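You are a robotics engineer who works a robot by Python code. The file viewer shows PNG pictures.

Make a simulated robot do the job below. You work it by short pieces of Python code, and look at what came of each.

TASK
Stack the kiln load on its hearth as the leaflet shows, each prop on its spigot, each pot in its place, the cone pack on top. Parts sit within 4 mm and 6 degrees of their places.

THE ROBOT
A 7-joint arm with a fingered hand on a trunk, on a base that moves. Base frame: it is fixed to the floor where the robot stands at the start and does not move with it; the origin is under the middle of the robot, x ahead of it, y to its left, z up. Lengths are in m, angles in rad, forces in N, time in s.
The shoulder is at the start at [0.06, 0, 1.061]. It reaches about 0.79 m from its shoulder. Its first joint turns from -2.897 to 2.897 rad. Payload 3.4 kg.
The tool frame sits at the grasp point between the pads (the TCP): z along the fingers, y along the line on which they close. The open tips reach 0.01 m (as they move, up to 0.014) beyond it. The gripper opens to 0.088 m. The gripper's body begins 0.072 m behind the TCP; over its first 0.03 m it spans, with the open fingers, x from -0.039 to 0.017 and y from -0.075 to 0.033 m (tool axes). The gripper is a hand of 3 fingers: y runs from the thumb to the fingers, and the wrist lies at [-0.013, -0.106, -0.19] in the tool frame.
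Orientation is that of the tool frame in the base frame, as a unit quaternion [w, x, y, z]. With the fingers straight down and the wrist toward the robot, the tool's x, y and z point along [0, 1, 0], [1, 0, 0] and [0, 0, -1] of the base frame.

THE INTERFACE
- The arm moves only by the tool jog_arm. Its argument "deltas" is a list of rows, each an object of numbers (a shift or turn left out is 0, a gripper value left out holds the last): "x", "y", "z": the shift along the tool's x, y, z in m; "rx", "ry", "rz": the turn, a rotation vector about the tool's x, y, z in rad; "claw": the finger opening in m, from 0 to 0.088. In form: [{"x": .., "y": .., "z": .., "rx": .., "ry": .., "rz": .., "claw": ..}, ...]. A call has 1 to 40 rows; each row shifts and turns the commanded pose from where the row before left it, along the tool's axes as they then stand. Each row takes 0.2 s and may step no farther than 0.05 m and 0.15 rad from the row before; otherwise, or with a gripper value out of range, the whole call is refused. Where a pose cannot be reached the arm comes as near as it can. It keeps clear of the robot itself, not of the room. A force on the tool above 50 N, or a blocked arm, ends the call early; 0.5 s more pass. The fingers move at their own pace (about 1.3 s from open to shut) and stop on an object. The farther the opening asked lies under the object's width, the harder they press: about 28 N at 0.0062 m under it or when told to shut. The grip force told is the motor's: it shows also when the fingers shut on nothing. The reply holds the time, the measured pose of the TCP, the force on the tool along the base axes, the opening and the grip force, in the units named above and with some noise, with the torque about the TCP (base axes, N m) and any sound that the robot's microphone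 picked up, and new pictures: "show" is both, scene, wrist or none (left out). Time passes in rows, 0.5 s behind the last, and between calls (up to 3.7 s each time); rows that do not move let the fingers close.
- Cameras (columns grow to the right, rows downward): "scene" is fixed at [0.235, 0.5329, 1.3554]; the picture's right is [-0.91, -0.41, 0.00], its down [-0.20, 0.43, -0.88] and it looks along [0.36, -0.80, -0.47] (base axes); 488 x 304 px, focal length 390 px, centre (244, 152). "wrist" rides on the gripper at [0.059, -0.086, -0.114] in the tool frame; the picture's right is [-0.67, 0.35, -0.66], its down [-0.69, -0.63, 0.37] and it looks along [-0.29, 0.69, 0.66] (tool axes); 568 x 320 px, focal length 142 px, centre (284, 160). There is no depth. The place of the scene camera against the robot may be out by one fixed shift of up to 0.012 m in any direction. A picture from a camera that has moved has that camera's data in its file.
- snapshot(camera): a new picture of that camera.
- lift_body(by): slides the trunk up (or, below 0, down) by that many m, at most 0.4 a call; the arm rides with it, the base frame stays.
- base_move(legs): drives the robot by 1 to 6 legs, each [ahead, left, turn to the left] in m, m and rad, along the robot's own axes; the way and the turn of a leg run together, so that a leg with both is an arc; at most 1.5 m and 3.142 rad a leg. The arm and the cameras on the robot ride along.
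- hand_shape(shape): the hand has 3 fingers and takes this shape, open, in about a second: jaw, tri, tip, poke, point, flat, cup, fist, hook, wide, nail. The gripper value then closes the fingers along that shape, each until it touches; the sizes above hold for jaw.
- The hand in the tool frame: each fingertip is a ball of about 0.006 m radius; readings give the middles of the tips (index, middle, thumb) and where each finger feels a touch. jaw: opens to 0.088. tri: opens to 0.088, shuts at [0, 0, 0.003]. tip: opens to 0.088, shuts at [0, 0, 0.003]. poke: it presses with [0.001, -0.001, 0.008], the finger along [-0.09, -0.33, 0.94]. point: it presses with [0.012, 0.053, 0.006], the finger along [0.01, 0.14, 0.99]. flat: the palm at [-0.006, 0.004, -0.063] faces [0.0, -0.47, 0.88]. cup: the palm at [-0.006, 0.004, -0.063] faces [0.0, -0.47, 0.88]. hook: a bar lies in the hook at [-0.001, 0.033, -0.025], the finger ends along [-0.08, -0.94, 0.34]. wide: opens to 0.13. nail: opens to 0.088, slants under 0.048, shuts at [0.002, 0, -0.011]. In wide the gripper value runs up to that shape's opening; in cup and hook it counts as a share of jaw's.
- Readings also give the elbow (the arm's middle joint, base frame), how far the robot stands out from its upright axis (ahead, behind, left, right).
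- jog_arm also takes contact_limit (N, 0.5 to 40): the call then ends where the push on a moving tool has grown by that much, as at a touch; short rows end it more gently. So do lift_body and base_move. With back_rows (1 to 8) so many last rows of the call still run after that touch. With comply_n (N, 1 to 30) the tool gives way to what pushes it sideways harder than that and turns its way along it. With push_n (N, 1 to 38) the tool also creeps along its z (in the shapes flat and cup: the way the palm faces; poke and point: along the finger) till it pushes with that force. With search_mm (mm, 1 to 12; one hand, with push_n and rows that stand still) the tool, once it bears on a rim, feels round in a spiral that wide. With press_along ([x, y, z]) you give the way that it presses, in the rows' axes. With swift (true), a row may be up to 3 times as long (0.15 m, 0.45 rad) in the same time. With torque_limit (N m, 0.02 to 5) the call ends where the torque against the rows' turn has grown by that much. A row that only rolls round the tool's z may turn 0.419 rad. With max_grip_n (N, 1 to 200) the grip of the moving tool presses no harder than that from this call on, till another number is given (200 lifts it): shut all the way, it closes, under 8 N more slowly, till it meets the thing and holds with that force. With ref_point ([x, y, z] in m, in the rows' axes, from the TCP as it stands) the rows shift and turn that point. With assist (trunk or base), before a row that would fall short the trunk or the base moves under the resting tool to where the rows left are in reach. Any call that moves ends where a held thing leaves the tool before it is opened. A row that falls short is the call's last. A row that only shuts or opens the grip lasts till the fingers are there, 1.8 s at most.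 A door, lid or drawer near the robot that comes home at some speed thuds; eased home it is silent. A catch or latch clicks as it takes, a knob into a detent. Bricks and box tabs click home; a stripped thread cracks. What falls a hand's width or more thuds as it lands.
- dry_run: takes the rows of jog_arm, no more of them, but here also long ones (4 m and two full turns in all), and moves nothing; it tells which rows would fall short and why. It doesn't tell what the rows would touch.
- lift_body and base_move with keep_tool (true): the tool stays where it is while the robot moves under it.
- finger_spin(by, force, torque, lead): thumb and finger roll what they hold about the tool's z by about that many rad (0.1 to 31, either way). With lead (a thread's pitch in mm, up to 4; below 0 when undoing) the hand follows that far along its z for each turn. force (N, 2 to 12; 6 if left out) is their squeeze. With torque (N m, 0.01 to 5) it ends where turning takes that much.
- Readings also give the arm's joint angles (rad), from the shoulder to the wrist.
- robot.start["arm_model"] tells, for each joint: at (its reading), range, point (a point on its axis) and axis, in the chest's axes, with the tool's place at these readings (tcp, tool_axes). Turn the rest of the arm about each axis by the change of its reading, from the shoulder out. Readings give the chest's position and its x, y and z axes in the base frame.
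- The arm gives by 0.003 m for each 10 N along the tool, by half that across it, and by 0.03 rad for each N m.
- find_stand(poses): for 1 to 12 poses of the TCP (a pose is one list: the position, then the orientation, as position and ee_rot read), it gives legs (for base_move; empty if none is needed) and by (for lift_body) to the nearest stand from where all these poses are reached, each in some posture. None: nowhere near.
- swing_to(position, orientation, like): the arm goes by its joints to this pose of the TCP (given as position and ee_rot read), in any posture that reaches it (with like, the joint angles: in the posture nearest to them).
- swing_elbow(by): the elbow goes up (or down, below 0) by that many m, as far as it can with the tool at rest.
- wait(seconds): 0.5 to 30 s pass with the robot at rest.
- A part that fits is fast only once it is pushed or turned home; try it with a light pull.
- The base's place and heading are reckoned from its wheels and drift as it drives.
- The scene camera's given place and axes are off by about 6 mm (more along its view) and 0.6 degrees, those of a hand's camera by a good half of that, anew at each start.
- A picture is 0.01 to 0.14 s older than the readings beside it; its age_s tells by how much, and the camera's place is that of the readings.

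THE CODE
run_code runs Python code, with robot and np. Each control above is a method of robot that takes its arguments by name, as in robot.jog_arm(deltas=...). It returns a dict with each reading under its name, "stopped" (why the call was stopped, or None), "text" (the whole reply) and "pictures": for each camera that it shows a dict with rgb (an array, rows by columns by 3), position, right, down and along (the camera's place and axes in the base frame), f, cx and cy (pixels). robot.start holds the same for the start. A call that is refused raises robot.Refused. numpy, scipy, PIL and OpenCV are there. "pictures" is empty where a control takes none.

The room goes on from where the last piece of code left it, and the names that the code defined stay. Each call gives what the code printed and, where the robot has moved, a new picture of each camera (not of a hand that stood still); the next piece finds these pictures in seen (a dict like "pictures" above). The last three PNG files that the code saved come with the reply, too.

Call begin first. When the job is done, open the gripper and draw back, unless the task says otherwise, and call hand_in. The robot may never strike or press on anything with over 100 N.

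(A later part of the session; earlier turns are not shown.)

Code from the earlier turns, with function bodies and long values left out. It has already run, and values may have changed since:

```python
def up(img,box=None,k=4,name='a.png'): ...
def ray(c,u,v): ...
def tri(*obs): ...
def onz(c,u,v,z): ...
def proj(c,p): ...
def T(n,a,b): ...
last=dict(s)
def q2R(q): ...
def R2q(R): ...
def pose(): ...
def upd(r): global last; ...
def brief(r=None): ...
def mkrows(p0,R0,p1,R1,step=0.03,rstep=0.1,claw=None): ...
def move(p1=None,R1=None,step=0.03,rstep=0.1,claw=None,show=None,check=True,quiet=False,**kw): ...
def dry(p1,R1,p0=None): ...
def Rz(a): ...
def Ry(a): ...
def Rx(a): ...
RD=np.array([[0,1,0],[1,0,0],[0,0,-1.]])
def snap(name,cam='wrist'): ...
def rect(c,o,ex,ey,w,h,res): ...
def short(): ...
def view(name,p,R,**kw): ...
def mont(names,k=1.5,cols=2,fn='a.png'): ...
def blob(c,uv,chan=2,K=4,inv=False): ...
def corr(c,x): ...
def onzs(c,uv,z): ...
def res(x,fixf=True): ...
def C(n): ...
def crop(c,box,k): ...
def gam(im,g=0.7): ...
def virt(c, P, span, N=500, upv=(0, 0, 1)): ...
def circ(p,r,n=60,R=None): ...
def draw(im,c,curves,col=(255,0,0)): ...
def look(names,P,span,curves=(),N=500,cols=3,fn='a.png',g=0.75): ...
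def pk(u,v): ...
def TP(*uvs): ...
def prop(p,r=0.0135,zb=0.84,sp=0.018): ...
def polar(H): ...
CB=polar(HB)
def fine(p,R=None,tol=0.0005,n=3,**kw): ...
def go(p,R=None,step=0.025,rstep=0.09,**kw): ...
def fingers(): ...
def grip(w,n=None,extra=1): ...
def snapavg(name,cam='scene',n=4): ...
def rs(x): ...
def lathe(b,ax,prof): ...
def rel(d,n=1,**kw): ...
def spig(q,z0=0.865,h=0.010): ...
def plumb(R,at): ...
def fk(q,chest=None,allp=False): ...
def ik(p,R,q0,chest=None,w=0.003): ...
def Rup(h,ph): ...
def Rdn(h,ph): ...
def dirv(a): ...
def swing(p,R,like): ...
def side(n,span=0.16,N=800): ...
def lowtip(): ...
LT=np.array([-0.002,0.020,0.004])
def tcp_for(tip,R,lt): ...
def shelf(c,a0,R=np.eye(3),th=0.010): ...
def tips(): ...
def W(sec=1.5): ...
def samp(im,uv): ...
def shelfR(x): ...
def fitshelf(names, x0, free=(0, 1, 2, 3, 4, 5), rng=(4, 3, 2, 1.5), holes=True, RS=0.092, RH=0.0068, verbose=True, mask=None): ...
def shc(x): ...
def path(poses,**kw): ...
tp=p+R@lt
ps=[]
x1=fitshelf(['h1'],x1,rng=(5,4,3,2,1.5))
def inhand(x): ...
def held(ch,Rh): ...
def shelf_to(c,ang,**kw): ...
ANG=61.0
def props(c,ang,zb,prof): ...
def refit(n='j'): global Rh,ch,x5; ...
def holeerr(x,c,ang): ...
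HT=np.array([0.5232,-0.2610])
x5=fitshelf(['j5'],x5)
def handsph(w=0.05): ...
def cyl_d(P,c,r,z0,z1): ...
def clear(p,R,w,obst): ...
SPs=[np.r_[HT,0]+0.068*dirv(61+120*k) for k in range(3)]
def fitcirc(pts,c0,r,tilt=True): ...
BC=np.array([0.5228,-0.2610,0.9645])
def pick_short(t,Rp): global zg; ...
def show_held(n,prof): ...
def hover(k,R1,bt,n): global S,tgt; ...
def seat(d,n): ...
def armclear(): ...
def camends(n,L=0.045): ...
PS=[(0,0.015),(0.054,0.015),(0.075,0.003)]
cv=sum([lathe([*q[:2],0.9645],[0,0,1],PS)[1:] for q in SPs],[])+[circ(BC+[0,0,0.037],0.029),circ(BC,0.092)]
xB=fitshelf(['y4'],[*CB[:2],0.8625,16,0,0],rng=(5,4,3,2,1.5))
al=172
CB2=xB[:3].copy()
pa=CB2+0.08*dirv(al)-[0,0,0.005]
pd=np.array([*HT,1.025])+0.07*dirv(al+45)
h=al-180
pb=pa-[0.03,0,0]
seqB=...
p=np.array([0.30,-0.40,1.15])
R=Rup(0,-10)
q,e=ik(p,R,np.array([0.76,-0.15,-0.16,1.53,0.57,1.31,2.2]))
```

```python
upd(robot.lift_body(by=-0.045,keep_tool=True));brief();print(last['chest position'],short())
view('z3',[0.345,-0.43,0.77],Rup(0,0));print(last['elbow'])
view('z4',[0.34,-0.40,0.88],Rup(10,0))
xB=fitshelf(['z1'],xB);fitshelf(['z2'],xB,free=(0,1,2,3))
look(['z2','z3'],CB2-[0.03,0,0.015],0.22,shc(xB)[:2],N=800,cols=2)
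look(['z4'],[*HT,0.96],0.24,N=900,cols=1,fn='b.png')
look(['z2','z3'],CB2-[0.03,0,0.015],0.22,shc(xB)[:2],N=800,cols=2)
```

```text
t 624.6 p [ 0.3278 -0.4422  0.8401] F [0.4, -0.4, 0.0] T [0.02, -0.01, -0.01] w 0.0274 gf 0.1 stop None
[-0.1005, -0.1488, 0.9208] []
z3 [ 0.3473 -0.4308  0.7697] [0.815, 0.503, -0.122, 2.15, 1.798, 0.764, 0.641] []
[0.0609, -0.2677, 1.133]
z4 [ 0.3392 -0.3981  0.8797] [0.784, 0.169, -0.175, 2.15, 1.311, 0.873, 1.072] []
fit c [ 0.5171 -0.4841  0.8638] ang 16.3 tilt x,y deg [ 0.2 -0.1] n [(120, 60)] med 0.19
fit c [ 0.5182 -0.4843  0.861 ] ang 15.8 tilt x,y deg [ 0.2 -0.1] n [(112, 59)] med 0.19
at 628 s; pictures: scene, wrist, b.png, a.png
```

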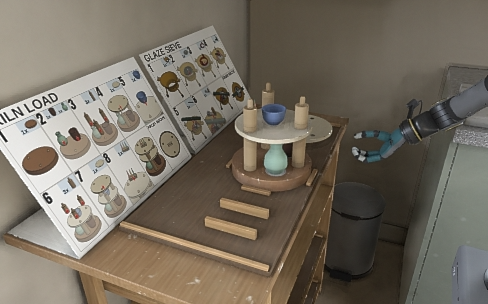

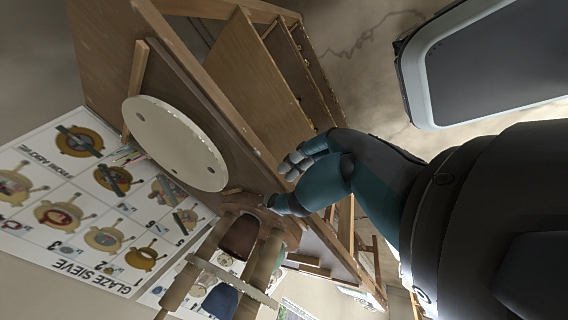

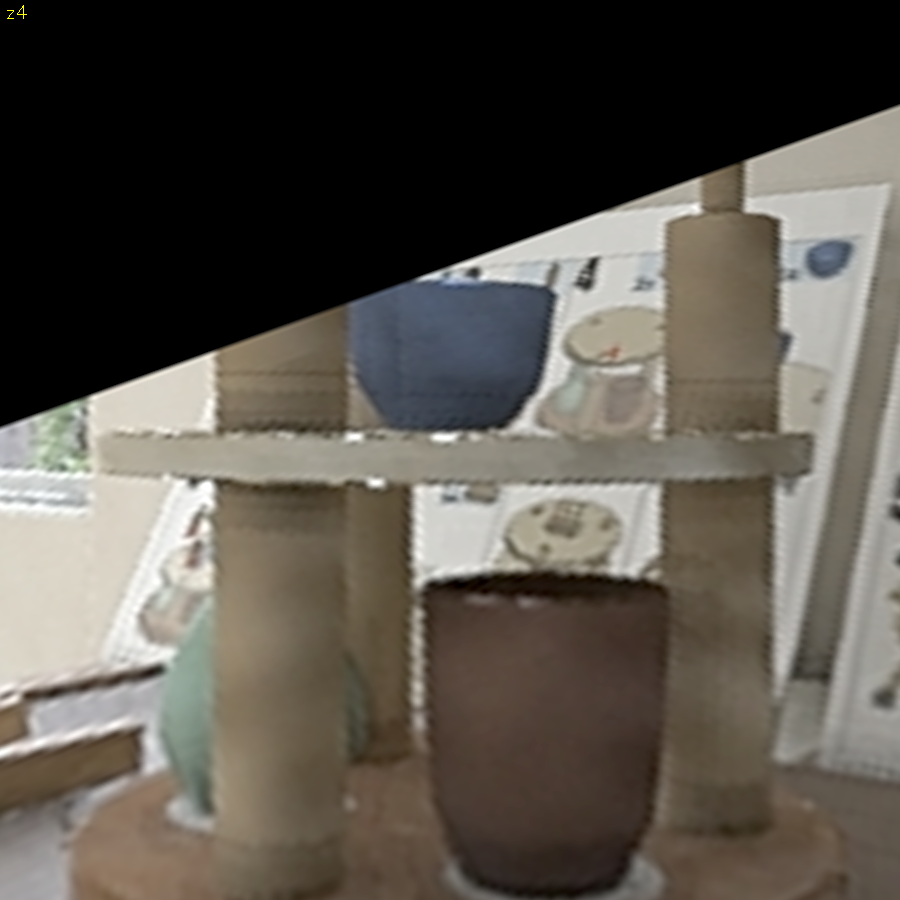

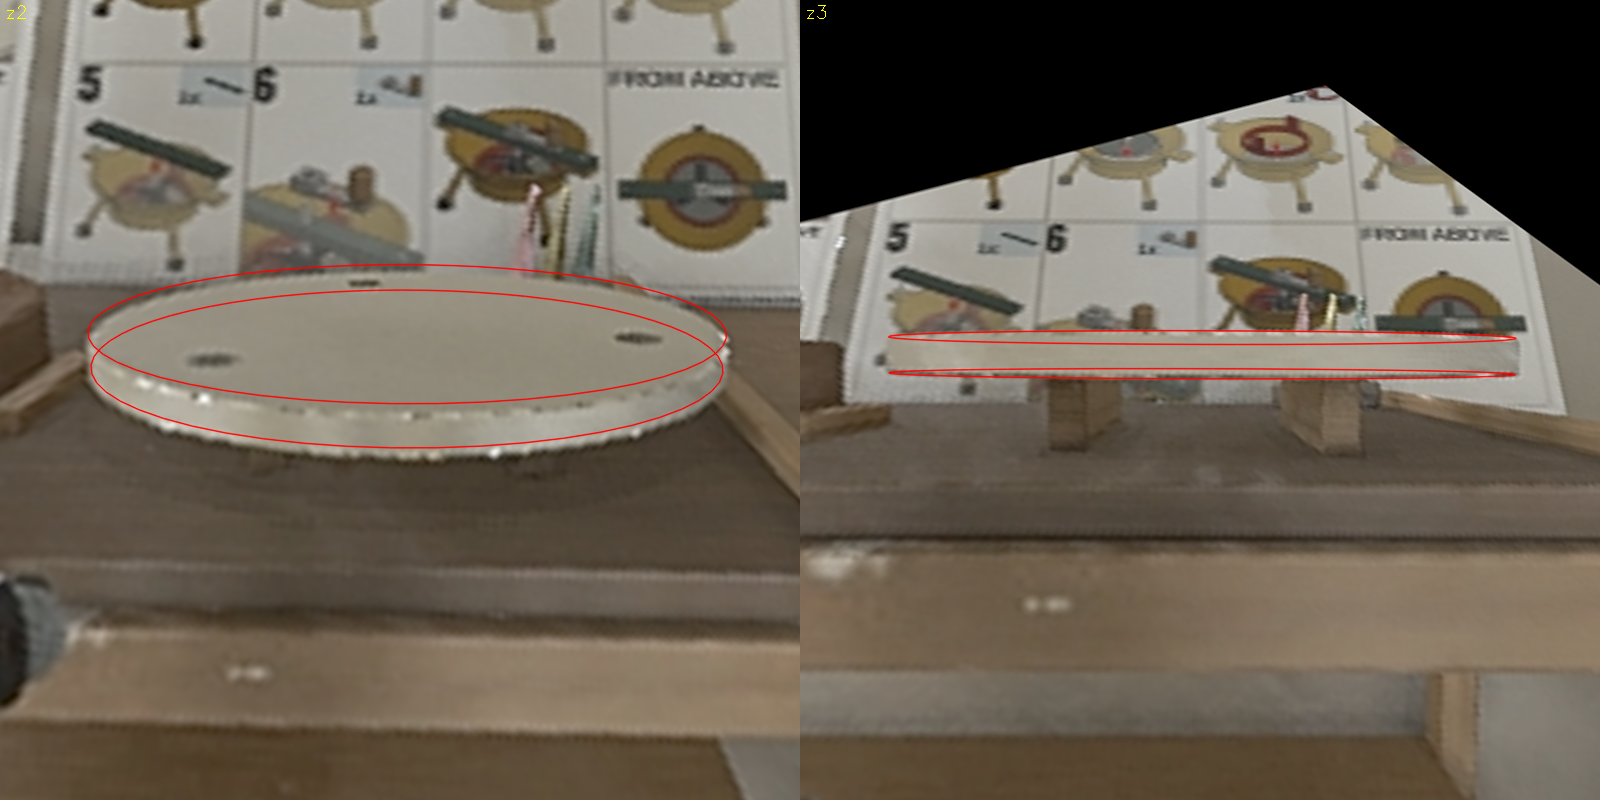

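```python
def onx(a,x):
    o,d=ray(*pk(*a));return o+d*(x-o[0])/d[0]
for xx in (0.46,0.465,0.47,0.475): a,b=onx((1068,450),xx),onx((1343,457),xx);print(xx,a,b,a[1]-b[1])
TP((1343,457),(520,474));TP((1068,450),(265,470));TP((1056,604),(257,674))
for nm,a,b in [('tray top edge',(1200,488),(400,570)),('tray bottom',(1200,540),(400,618))]:
    o1,d1=ray(*pk(*a));o2,d2=ray(*pk(*b));A=np.array([[d1[0],-d2[0]],[d1[2],-d2[2]]]);tt=np.linalg.solve(A,(o2-o1)[[0,2]]);print(nm,o1+d1*tt[0])
al=176;Rs=Rup(al-180,-42);CB2=np.array([0.5172,-0.484,0.862])
tip0=np.array([*(CB2+0.13*dirv(al))[:2],0.8445])
move([0.33,-0.44,0.95],Rup(0,-15))
go(tcp_for(tip0+[-0.01,0,0.09],Rs,LT),Rs);print(last['joint angles']);snap('g0')
go(tcp_for(tip0,Rs,LT),Rs,step=0.015);print(last['joint angles'],fingers())
snap('g1');x=fitshelf(['g0'],xB);x=fitshelf(['g1'],x)
look(['g0','g1'],CB2-[0.03,0,0],0.26,shc(x)+[np.array([[0.4035,-0.4,0.832],[0.4065,-0.58,0.832]])],N=700,cols=2)
```

```text
0.46 [ 0.46   -0.4515  0.8352] [ 0.46   -0.5198  0.8335] 0.06831353556047803
0.465 [ 0.465  -0.4507  0.8347] [ 0.465  -0.5206  0.833 ] 0.06984452255664503
0.47 [ 0.47   -0.4499  0.8342] [ 0.47   -0.5213  0.8325] 0.07137550955281202
0.475 [ 0.475  -0.4491  0.8337] [ 0.475  -0.522   0.8319] 0.07290649654897896
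[ 0.4606 -0.5179  0.834 ] [0.0021, 0.0021]
[ 0.4576 -0.4515  0.8354] [0.0004, 0.0004]
[ 0.3997 -0.4593  0.8129] [0.0002, 0.0002]
tray top edge [ 0.4079 -0.4853  0.8331]
tray bottom [ 0.4049 -0.4853  0.8237]
t 629.7 p [ 0.3301 -0.4409  0.9513] F [-0.4, -0.1, -0.4] T [-0.01, -0.02, -0.03] w 0.0274 gf 0.0 stop None
t 633.2 p [ 0.3872 -0.477   0.952 ] F [0.1, 0.3, -0.9] T [-0.01, 0.01, 0.01] w 0.0274 gf 0.1 stop None
[0.569, 0.545, -0.232, 1.045, 0.248, 1.419, 2.421]
t 637.1 p [ 0.3992 -0.4768  0.8609] F [0.1, -0.7, -0.1] T [0.02, 0.02, -0.01] w 0.0274 gf 0.1 stop None
[0.545, 0.597, -0.227, 1.26, 0.271, 1.161, 2.386] [array([ 0.3875, -0.4809,  0.8441]), array([ 0.3892, -0.4673,  0.8438]), array([ 0.4148, -0.4779,  0.8748])]
fit c [ 0.515  -0.4846  0.8621] ang 16.0 tilt x,y deg [0.1 0.4] n [(114, 60)] med 0.19
fit c [ 0.5165 -0.4847  0.8608] ang 16.1 tilt x,y deg [0.4 0.2] n [(96, 59)] med 0.27
at 637 s; pictures: scene, wrist, a.png
```

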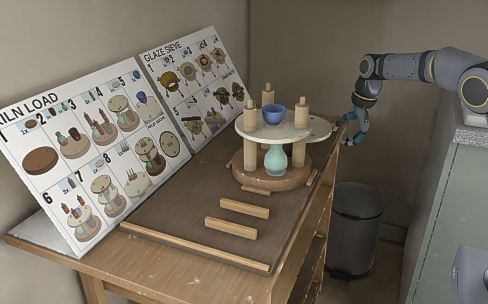

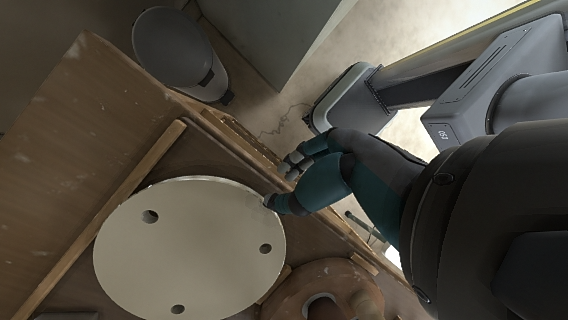

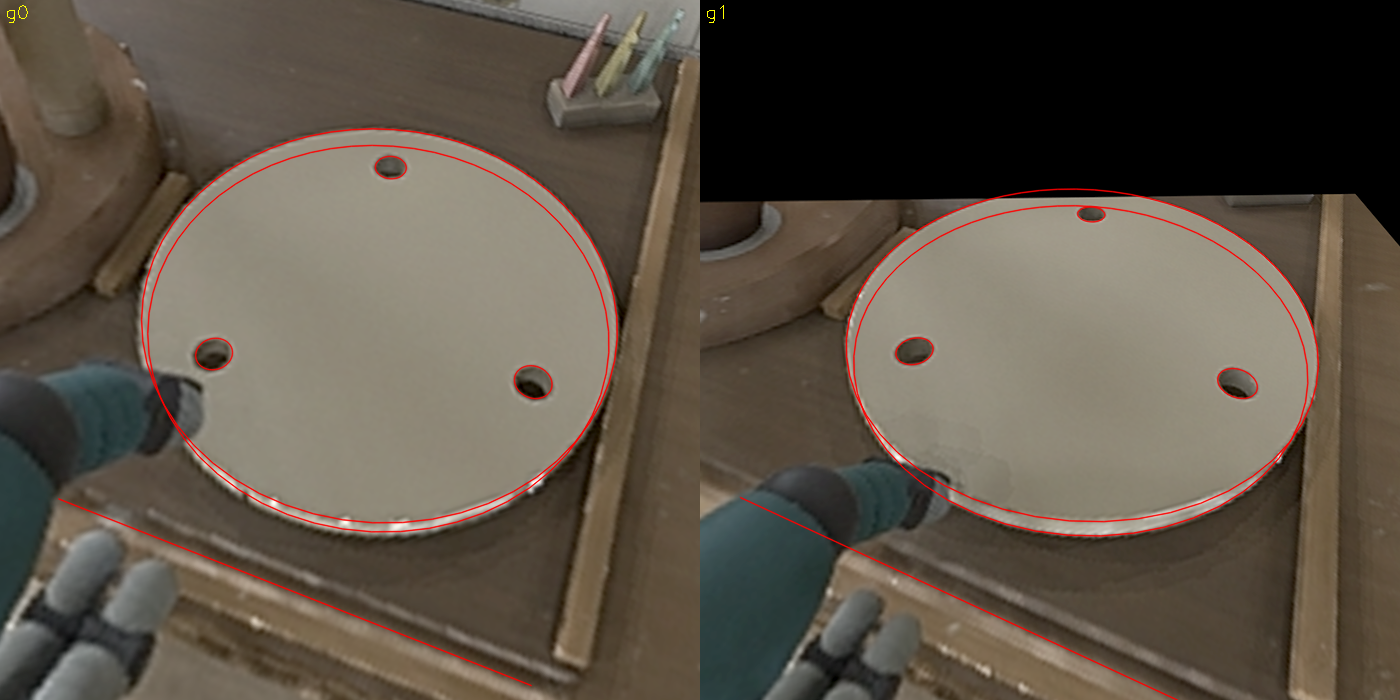

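```python
rel(0.03*dirv(al-180),8,contact_limit=2.5);tips();print(fingers())
if not last['stopped']: rel(0.017*dirv(al-180),6,contact_limit=2.5);tips();print(fingers())
snap('g2');x=fitshelf(['g2'],x);print('r tips',[np.linalg.norm((f-x[:3])[:2]).round(4) for f in fingers()])
grip(0.0,7,3);W(1)
rel([-0.014,0,0],5,contact_limit=10);tips();W(1)
snap('g5');x=fitshelf(['g5'],x-[0.013,0,0,0,0,0])
look(['g2','g5'],x[:3],0.24,shc(x),N=600,cols=2)
```

```text
t 639.4 p [ 0.4285 -0.4796  0.8622] F [-0.1, -0.2, -0.2] T [-0.01, 0.0, -0.03] w 0.0274 gf 0.1 stop None
['fingertips: [[0.005, 0.0201, 0.0027], [-0.0087, 0.0198, 0.0036], [0.0, -0.0208, 0.0023]]']
[array([ 0.4168, -0.4837,  0.8454]), array([ 0.4185, -0.4701,  0.8451]), array([ 0.4441, -0.4807,  0.8761])]
t 641.1 p [ 0.4458 -0.4804  0.8596] F [0.3, -0.4, 0.1] T [0.0, 0.0, -0.02] w 0.0274 gf 0.0 stop None
['fingertips: [[0.005, 0.0201, 0.0027], [-0.0087, 0.0198, 0.0036], [0.0, -0.0208, 0.0023]]']
[array([ 0.4341, -0.4845,  0.8428]), array([ 0.4358, -0.4709,  0.8425]), array([ 0.4614, -0.4815,  0.8735])]
fit c [ 0.5154 -0.4845  0.8613] ang 16.0 tilt x,y deg [0.4 0.1] n [(110, 55)] med 0.2
r tips [np.float64(0.0813), np.float64(0.0807), np.float64(0.0541)]
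t 642.7 p [ 0.4461 -0.4803  0.8593] F [0.4, 0.0, 0.3] T [-0.01, -0.12, 0.01] w 0.0149 gf 6.8 stop None
['fingertips: [[0.0053, 0.0163, 0.0031], [-0.009, 0.0147, 0.0029], [-0.0001, -0.0105, 0.0017]]', 'touch: [[0.0054, 0.0206, -0.0095], [-0.0092, 0.0097, 0.0007], [0.0009, -0.0064, 0.0051]]']
meanF [-0.42, 0.29, 0.05] T [-0.01, -0.08, 0.0] p [0.4461, -0.4804, 0.8594] w 0.0146 gf 7.1
t 645.4 p [ 0.4314 -0.4804  0.8614] F [1.5, -0.5, 0.0] T [-0.02, -0.15, -0.03] w 0.0142 gf 7.1 stop None
['fingertips: [[0.0044, 0.0167, 0.0024], [-0.0086, 0.0131, 0.0046], [-0.0001, -0.0105, 0.0017]]', 'touch: [[0.0057, 0.0197, -0.0095], [-0.0086, 0.0091, 0.0012], [0.0007, -0.0063, 0.0044]]']
meanF [1.56, -0.16, 0.19] T [-0.02, -0.13, 0.03] p [0.4313, -0.4804, 0.8614] w 0.0142 gf 6.7
fit c [ 0.5025 -0.4834  0.8627] ang 16.7 tilt x,y deg [0.3 0.2] n [(112, 60)] med 0.2
at 646 s; pictures: scene, wrist, a.png
```

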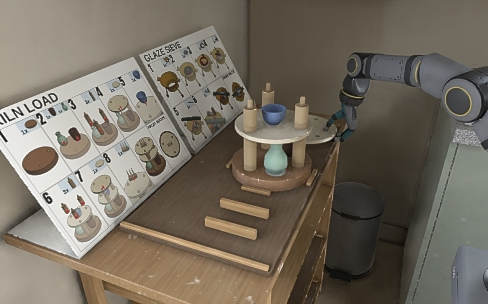

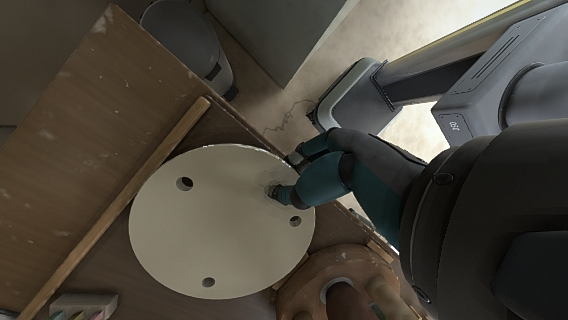

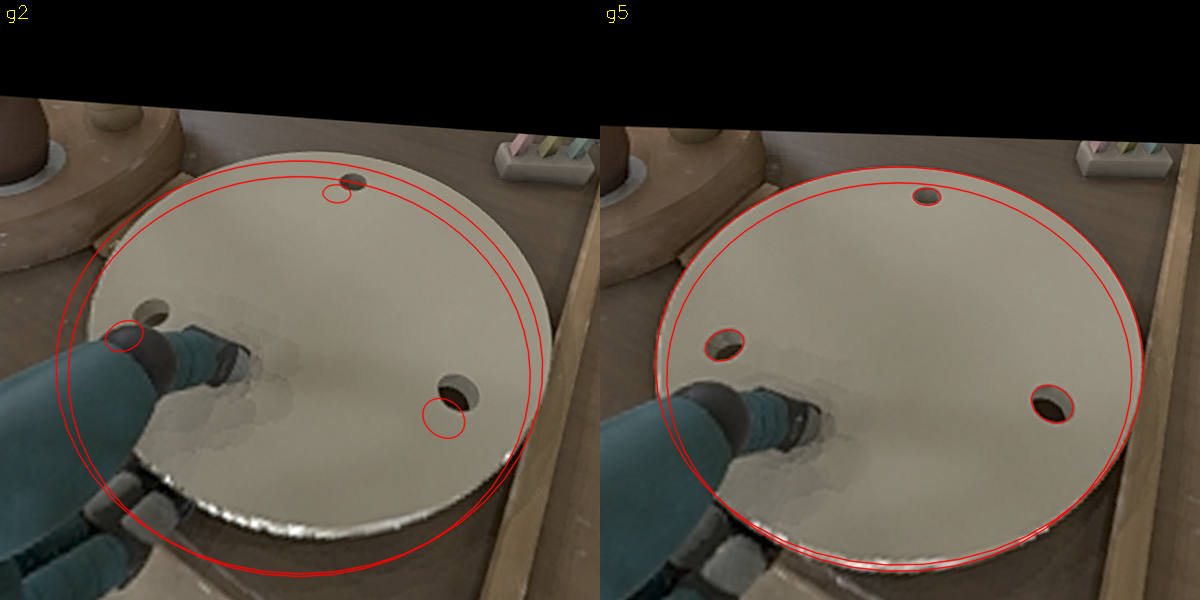

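```python
rel([-0.022,0,0],8,contact_limit=10);W(1)
snap('g6');x=fitshelf(['g6'],x-[0.022,0,0,0,0,0])
d=x[0]-0.4785
if d>0.0015: rel([-min(d,0.005),0,0],2,contact_limit=10)
grip(0.028,None,3);tips()
rel([-0.003,0,-0.002],1);rel([-0.04,0.002,0],5)
snap('g7');x=fitshelf(['g7'],x-[min(d,0.005),0,0,0,0,0])
grip(0.017,None,2);lt=lowtip()
al=173.;h=al-180
Rs=Rup(h,-12)
tip0=np.array([*(x[:3]+0.112*dirv(al))[:2],0.8435])
go(tcp_for(tip0,Rs,lt),Rs,step=0.01,rstep=0.06);print(last['joint angles'],fingers())
snap('g8');x=fitshelf(['g8'],x)
look(['g7','g8'],x[:3]-[0.04,0,0],0.26,shc(x),N=700,cols=2)
```

```text
t 649.1 p [ 0.4082 -0.4801  0.8616] F [1.1, -0.3, 0.3] T [-0.01, -0.11, -0.01] w 0.0142 gf 6.6 stop None
meanF [1.27, -0.27, -0.12] T [-0.04, -0.11, -0.01] p [0.408, -0.4802, 0.8616] w 0.0142 gf 6.9
fit c [ 0.4801 -0.4835  0.863 ] ang 17.4 tilt x,y deg [0.4 0.5] n [(112, 60)] med 0.21
t 651.2 p [ 0.406  -0.4812  0.8605] F [0.9, 0.3, 0.4] T [-0.01, -0.13, 0.02] w 0.0142 gf 6.5 stop None
t 653.4 p [ 0.4055 -0.4801  0.8615] F [0.1, 0.0, 0.3] T [0.01, 0.01, -0.02] w 0.0295 gf 0.0 stop None
['fingertips: [[0.0046, 0.0198, 0.0036], [-0.0103, 0.0198, 0.003], [-0.0001, -0.02, 0.0014]]']
['mean force: [0.32, 0.08, -0.53]', 'fingertips: [[0.0046, 0.0198, 0.0036], [-0.0103, 0.0198, 0.003], [-0.0001, -0.02, 0.0014]]']
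t 654.1 p [ 0.4031 -0.481   0.8602] F [0.2, 0.3, 0.7] T [0.02, -0.03, 0.01] w 0.0295 gf 0.0 stop None
t 655.7 p [ 0.3632 -0.4798  0.8589] F [-0.9, -0.3, 0.5] T [0.01, 0.01, -0.02] w 0.0295 gf 0.1 stop None
fit c [ 0.4784 -0.483   0.8609] ang 17.4 tilt x,y deg [0.3 0. ] n [(91, 58)] med 0.21
t 657.0 p [ 0.3631 -0.4798  0.8589] F [0.1, 0.2, -0.3] T [-0.04, 0.02, 0.01] w 0.0181 gf 0.1 stop None
['fingertips: [[0.0052, 0.0138, 0.0029], [-0.0092, 0.0131, 0.0034], [-0.0001, -0.0152, 0.0019]]']
t 661.5 p [ 0.367  -0.4707  0.8571] F [-0.4, 0.6, 0.6] T [0.05, 0.0, -0.04] w 0.0182 gf 0.0 stop None
[0.88, 0.297, 0.023, 1.916, 0.942, 0.567, 1.672] [array([ 0.3665, -0.4757,  0.8413]), array([ 0.3677, -0.462 ,  0.8426]), array([ 0.372 , -0.4712,  0.8716])]
fit c [ 0.4795 -0.4835  0.8628] ang 17.7 tilt x,y deg [0.2 0.1] n [(112, 60)] med 0.19
at 661 s; pictures: scene, wrist, a.png
```

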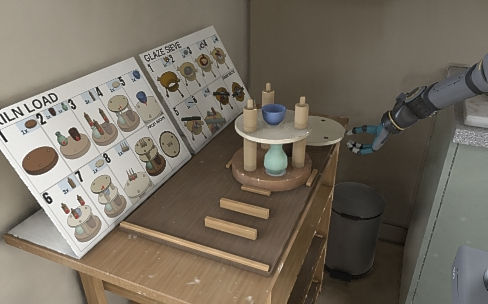

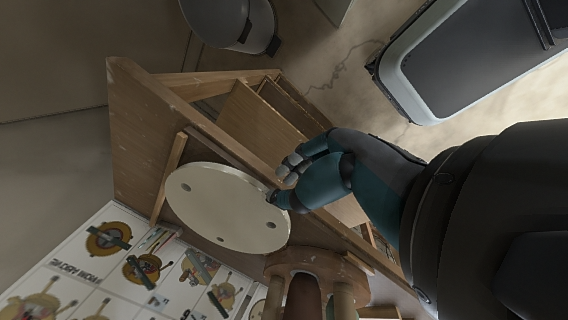

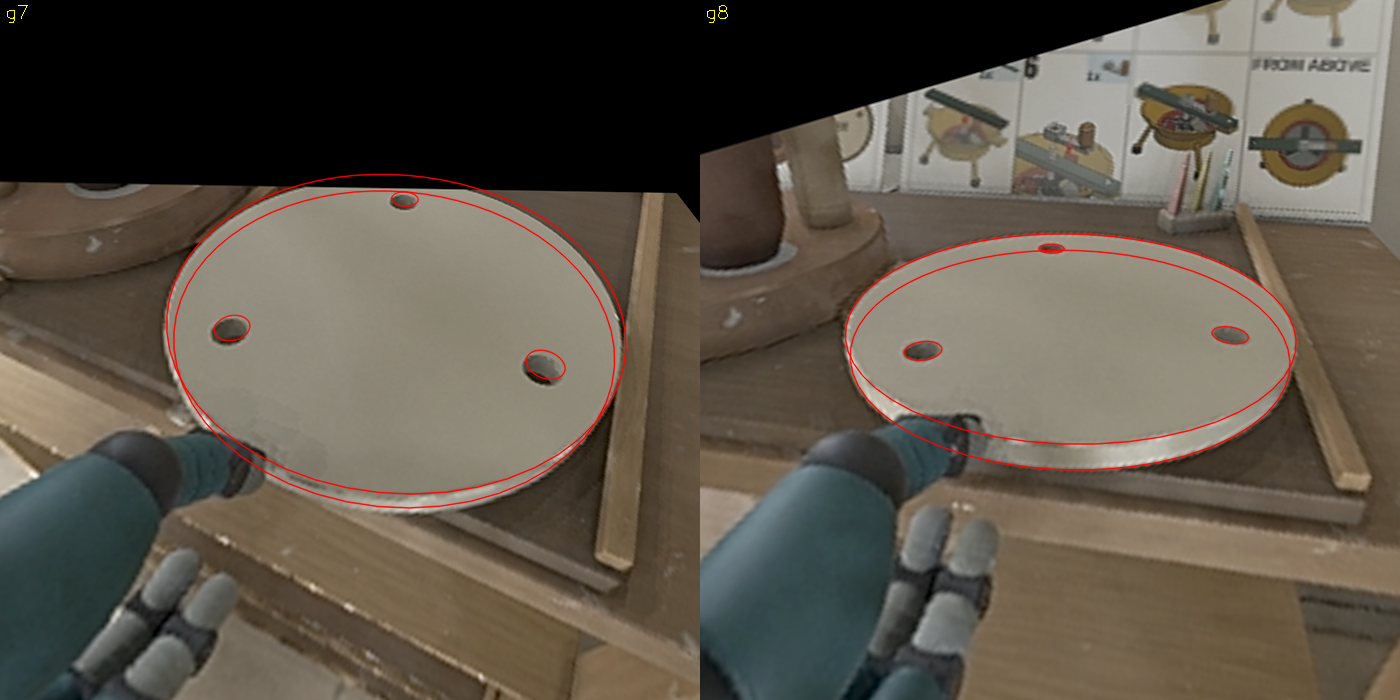

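```python
rel(0.032*dirv(h)+[0,0,0.0012],8,contact_limit=2.5);tips();print(fingers())
if not last['stopped']: rel(0.0135*dirv(h),5,contact_limit=2.5);tips();print(fingers())
snap('g9');x=fitshelf(['g9'],x)
rr=[np.linalg.norm((f-x[:3])[:2]).round(4) for f in fingers()];print('r tips',rr,'lateral',[round(float(np.cross(dirv(h),f-x[:3])[2]),4) for f in fingers()])
assert max(rr[:2])<0.0705 and not last['stopped']
lt=lowtip()
rel([0,0,0.008],4,contact_limit=6);tips()
p,R=pose();tp=p+R@lt
ps=[]
for k in range(1,11):
    f=k/10;Rk=Rup(h,-12+23*f);ps.append((tcp_for(tp+f*(0.003*dirv(h)+np.array([0,0,0.016])),Rk,lt),Rk))
path(ps,contact_limit=6);tips();W(1)
snap('h1')
x1=x.copy();x1[2]+=0.011;x1[5]=np.radians(7.3);x1=fitshelf(['h1'],x1,rng=(5,4,3,2,1.5))
print('tips',[(shelfR(x1).T@(f-x1[:3])) for f in fingers()]);inhand(x1)
look(['h1'],x1[:3]-[0.03,0,0],0.25,shc(x1),N=700,cols=1)
```

```text
t 663.7 p [ 0.3985 -0.4764  0.8584] F [-0.1, 0.0, -0.5] T [0.0, -0.03, 0.04] w 0.0182 gf 0.1 stop None
['fingertips: [[0.005, 0.0154, 0.0034], [-0.0088, 0.0142, 0.0026], [-0.0001, -0.0152, 0.0019]]']
[array([ 0.3979, -0.4814,  0.8427]), array([ 0.3992, -0.4677,  0.8439]), array([ 0.4035, -0.4769,  0.8729])]
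t 665.2 p [ 0.4103 -0.4768  0.8586] F [-0.7, 0.0, -0.3] T [0.01, 0.03, -0.01] w 0.0182 gf 0.0 stop None
['fingertips: [[0.005, 0.0154, 0.0034], [-0.0088, 0.0142, 0.0026], [-0.0001, -0.0152, 0.0019]]']
[array([ 0.4098, -0.4818,  0.8428]), array([ 0.411 , -0.468 ,  0.8442]), array([ 0.4153, -0.4773,  0.8731])]
fit c [ 0.4802 -0.483   0.8632] ang 17.6 tilt x,y deg [0.3 0.1] n [(110, 50)] med 0.17
r tips [np.float64(0.0704), np.float64(0.0708), np.float64(0.0651)] lateral [-0.0074, 0.0064, -0.0023]
Traceback (most recent call last):
  File "code96", line 6, in <module>
    assert max(rr[:2])<0.0705 and not last['stopped']
           ^^^^^^^^^^^^^^^^^^^^^^^^^^^^^^^^^^^^^^^^^^
AssertionError
at 665 s; pictures: scene, wrist
```

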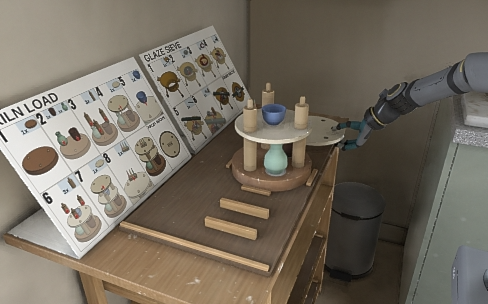

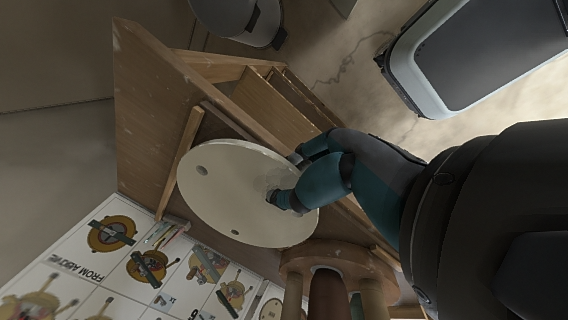

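```python
rel(0.0032*dirv(h)+[0,0,0.001],2,contact_limit=2.5);tips()
snap('g9');x=fitshelf(['g9'],x)
rr=[np.linalg.norm((f-x[:3])[:2]).round(4) for f in fingers()];print('r tips',rr,'lateral',[round(float(np.cross(dirv(h),f-x[:3])[2]),4) for f in fingers()])
assert max(rr[:2])<0.0695 and not last['stopped']
lt=lowtip()
rel([0,0,0.008],4,contact_limit=6);tips()
p,R=pose();tp=p+R@lt
ps=[]
for k in range(1,11):
    f=k/10;Rk=Rup(h,-12+23*f);ps.append((tcp_for(tp+f*(0.003*dirv(h)+np.array([0,0,0.016])),Rk,lt),Rk))
path(ps,contact_limit=6);tips();W(1)
snap('h1')
x1=x.copy();x1[2]+=0.011;x1[5]=np.radians(7.3);x1=fitshelf(['h1'],x1,rng=(5,4,3,2,1.5))
print('tips',[Rz(x1[3]-h)@(shelfR(x1).T@(f-x1[:3])) for f in fingers()]);inhand(x1)
look(['h1'],x1[:3]-[0.03,0,0],0.25,shc(x1),N=700,cols=1)
```

```text
t 665.9 p [ 0.4153 -0.4779  0.8605] F [1.0, -0.1, -0.5] T [0.0, -0.02, -0.01] w 0.0182 gf 0.1 stop None
['fingertips: [[0.005, 0.0154, 0.0034], [-0.0088, 0.0142, 0.0026], [-0.0001, -0.0152, 0.0019]]']
fit c [ 0.4783 -0.4832  0.8625] ang 17.4 tilt x,y deg [0.2 0.1] n [(109, 49)] med 0.18
r tips [np.float64(0.0635), np.float64(0.0639), np.float64(0.0582)] lateral [-0.0075, 0.0063, -0.0023]
t 667.4 p [ 0.4152 -0.4779  0.8671] F [-0.5, 0.0, -2.5] T [0.03, -0.01, -0.01] w 0.0167 gf 0.0 stop None
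['fingertips: [[0.004, 0.015, 0.0034], [-0.0084, 0.0148, 0.0039], [0.0002, -0.0159, 0.0025]]', 'touch: [[0.0052, 0.0105, 0.0029], [-0.0087, 0.0116, 0.0032], -]']
t 670.1 p [ 0.4127 -0.4778  0.8814] F [-0.4, -0.5, -2.9] T [-0.03, 0.03, -0.05] w 0.0179 gf 0.0 stop None
['fingertips: [[0.0051, 0.0146, 0.0025], [-0.0078, 0.0151, 0.0035], [0.0002, -0.0159, 0.0025]]', 'touch: [[0.005, 0.01, 0.0051], [-0.0089, 0.0103, 0.005], -]']
meanF [0.32, 0.22, -2.76] T [-0.02, 0.02, -0.03] p [0.4126, -0.4777, 0.8814] w 0.0162 gf 0.1
fit c [ 0.4838 -0.4821  0.8735] ang 17.9 tilt x,y deg [0.2 7.8] n [(107, 28)] med 0.11
tips [array([-0.0633, -0.0088, -0.0141]), array([-0.0639,  0.0048, -0.0143]), array([-0.0744, -0.0048,  0.0139])]
centre in tool [-0.0042  0.0213  0.0684] rel pitch 18.8 roll -0.8
at 671 s; pictures: scene, wrist, a.png
```

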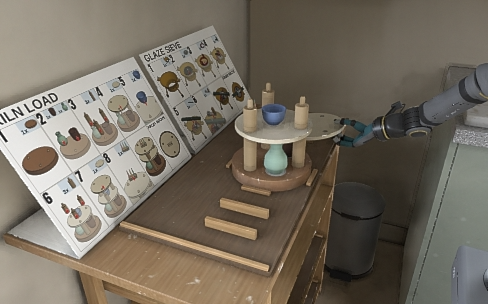

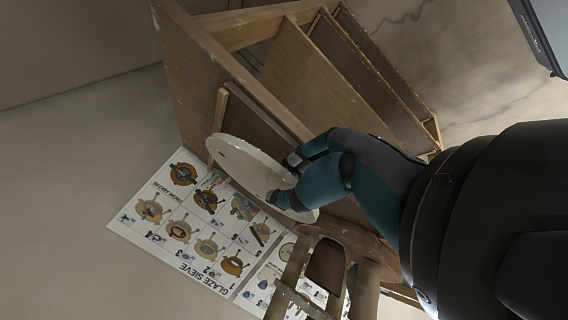

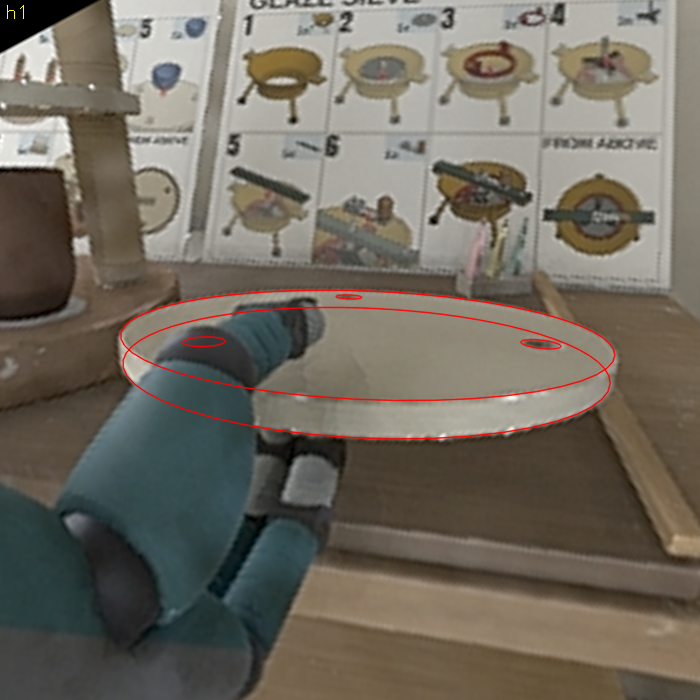

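```python
grip(0.0,200,4);W(1);tips()
snap('h2');x2=fitshelf(['h2'],x1);ch,Rh=inhand(x2)
p,R=pose()
move(p+[0,0,0.002],Rup(h,16),rstep=0.02,contact_limit=10);W(1);tips()
refit('h3');inhand(x5)
shelf_to([x5[0],x5[1],0.887],x5[3],step=0.004,rstep=0.02);W(2);tips()
refit('h4');inhand(x5)
for i in range(3):
    upd(robot.wait(seconds=1.5));refit('h5');inhand(x5)
snapavg('Sh5')
look(['h5','Sh5'],x5[:3]-[0.02,0,0],0.25,shc(x5),N=700,cols=2)
```

```text
t 673.9 p [ 0.4126 -0.4778  0.8811] F [-0.1, 0.2, 0.6] T [0.01, 0.29, 0.02] w 0.0084 gf 27.8 stop None
['fingertips: [[0.005, 0.014, 0.0032], [-0.0075, 0.0139, 0.0026], [0.0006, -0.0038, 0.0022]]', 'touch: [[0.0047, 0.0106, 0.004], [-0.0078, 0.0115, 0.0057], [-0.0004, -0.0006, 0.0006]]']
meanF [-0.18, -0.19, -0.06] T [0.0, 0.32, 0.0] p [0.4114, -0.4772, 0.8805] w 0.0084 gf 28.3
['mean force: [-0.18, -0.19, -0.06]', 'fingertips: [[0.005, 0.014, 0.0032], [-0.0075, 0.0139, 0.0026], [0.0013, -0.0043, 0.0025]]', 'touch: [[0.0047, 0.0113, 0.004], [-0.0081, 0.0124, 0.0058], [0.0007, -0.0011, 0.0011]]']
fit c [ 0.482  -0.4831  0.8742] ang 18.0 tilt x,y deg [0.9 7.5] n [(111, 45)] med 0.14
centre in tool [-0.0027  0.0192  0.0684] rel pitch 18.2 roll 0.1
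t 676.6 p [ 0.4117 -0.4768  0.8849] F [-0.1, -0.2, -4.8] T [0.07, 0.34, -0.01] w 0.0084 gf 28.4 stop None
meanF [0.26, 0.02, -5.25] T [0.05, 0.33, -0.02] p [0.4117, -0.4769, 0.885] w 0.0085 gf 27.9
['mean force: [0.26, 0.02, -5.25]', 'fingertips: [[0.005, 0.014, 0.0032], [-0.0075, 0.0139, 0.0026], [0.0002, -0.0032, 0.0018]]', 'touch: [[0.0053, 0.0105, 0.0042], [-0.0085, 0.012, 0.0064], [0.0001, -0.001, 0.001]]']
fit c [ 0.4831 -0.4837  0.8828] ang 17.8 tilt x,y deg [0.7 2.6] n [(91, 51)] med 0.19
centre in tool [-0.0019  0.0218  0.0683] rel pitch 18.6 roll 0.3
t 678.7 p [ 0.4111 -0.4778  0.8846] F [-0.4, 0.2, -5.3] T [0.06, 0.34, 0.02] w 0.0085 gf 28.0 stop None
meanF [0.12, -0.02, -5.09] T [0.02, 0.35, 0.02] p [0.4112, -0.4777, 0.8846] w 0.0085 gf 27.9
['mean force: [0.12, -0.02, -5.09]', 'fingertips: [[0.005, 0.014, 0.0032], [-0.0075, 0.0139, 0.0026], [0.0002, -0.0032, 0.0018]]', 'touch: [[0.0052, 0.011, 0.0042], [-0.0075, 0.0117, 0.0068], [-0.0003, -0.0003, 0.0012]]']
fit c [ 0.4827 -0.4843  0.886 ] ang 17.2 tilt x,y deg [-0.1 -0.1] n [(66, 50)] med 0.17
centre in tool [-0.0021  0.0219  0.0684] rel pitch 18.7 roll 0.2
fit c [ 0.483  -0.4844  0.8859] ang 17.5 tilt x,y deg [-0.4 -0.1] n [(66, 55)] med 0.17
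centre in tool [-0.0021  0.0221  0.0688] rel pitch 18.8 roll -0.1
fit c [ 0.4831 -0.4844  0.886 ] ang 17.6 tilt x,y deg [-0.3 -0.1] n [(67, 56)] med 0.19
centre in tool [-0.002   0.022   0.0687] rel pitch 18.8 roll -0.0
fit c [ 0.483  -0.4844  0.886 ] ang 17.7 tilt x,y deg [-0.3 -0.1] n [(66, 55)] med 0.19
centre in tool [-0.0019  0.022   0.0687] rel pitch 18.8 roll -0.0
at 685 s; pictures: scene, wrist, a.png
```

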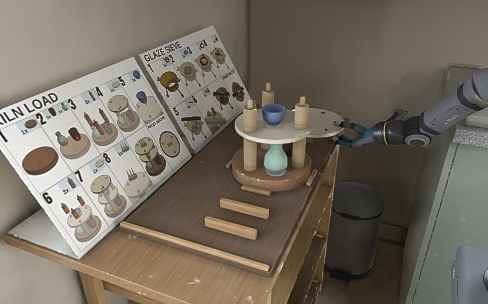

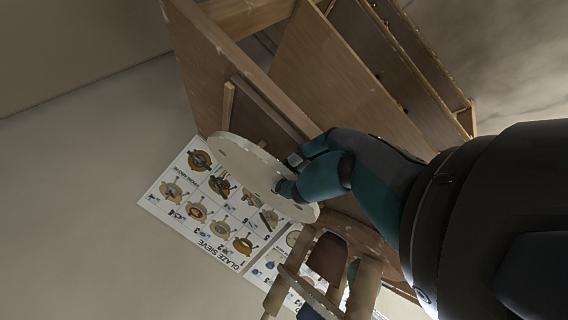

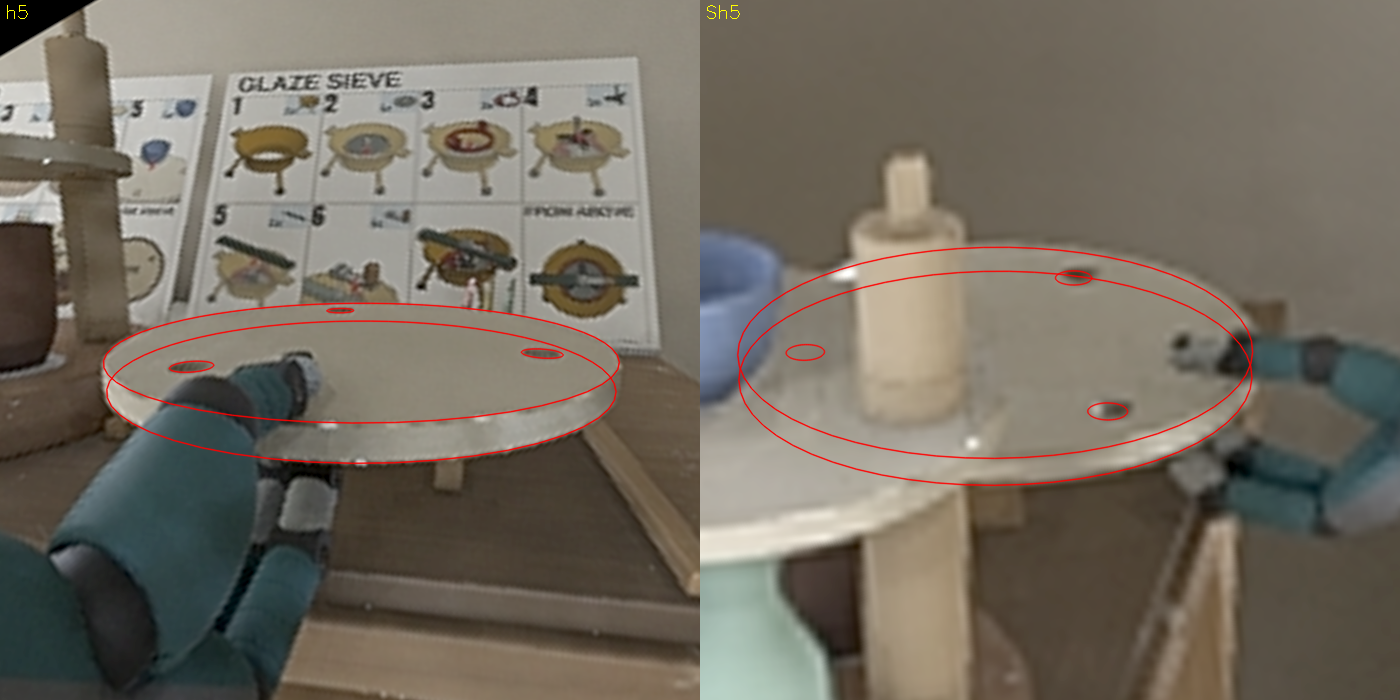

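```python
shelf_to([0.478,-0.484,1.095],17.7,step=0.008,rstep=0.02);print(last['joint angles'],short()[1:])
refit('i0');inhand(x5)
shelf_to([0.50,-0.37,1.095],45,step=0.008,rstep=0.02);print(last['joint angles'],short()[1:])
refit('i1')
shelf_to([*HT,1.085],ANG,step=0.008,rstep=0.02);print(last['joint angles'],short()[1:])
refit('i1');inhand(x5)
snapavg('Si1');fitshelf(['Si1'],x5,free=(0,1,3,4,5))
look(['i1','Si1'],[*HT,1.03],0.25,shc(x5)+props(HT,ANG,0.9645,PS)+[circ(BC,0.092)],N=850,cols=2)
```

```text
t 691.2 p [ 0.4046 -0.4772  1.0952] F [0.3, -0.2, -4.4] T [0.03, 0.35, 0.0] w 0.0083 gf 28.1 stop None
[1.082, 0.099, 0.213, 1.721, 1.358, 0.719, 1.543] []
fit c [ 0.4775 -0.4823  1.0974] ang 15.2 tilt x,y deg [ 1.6 -1.6] n [(47, 51)] med 0.4
centre in tool [-0.004   0.022   0.0696] rel pitch 17.8 roll 2.1
t 697.6 p [ 0.4339 -0.4015  1.0934] F [-0.3, -0.7, -4.2] T [-0.15, 0.33, -0.02] w 0.0084 gf 28.8 stop None
[1.108, 0.3, 0.307, 1.463, 1.19, 1.155, 1.485] []
fit c [ 0.496  -0.372   1.0958] ang 46.9 tilt x,y deg [-2.7 -0.2] n [(40, 56)] med 0.39
t 700.9 p [ 0.4702 -0.3045  1.0826] F [0.7, -0.3, -5.2] T [-0.21, 0.28, 0.0] w 0.0084 gf 28.0 stop None
[0.984, 0.351, 0.384, 1.452, 1.173, 1.203, 1.477] []
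fit c [ 0.5248 -0.2607  1.0846] ang 57.1 tilt x,y deg [ 0.7 -1.1] n [(32, 51)] med 0.29
centre in tool [-0.0025  0.0207  0.0669] rel pitch 17.5 roll -0.6
fit c [ 0.5258 -0.2634  1.0846] ang 60.4 tilt x,y deg [-0.2  0.5] n [(112, 40)] med 0.15
at 701 s; pictures: scene, wrist, a.png
```

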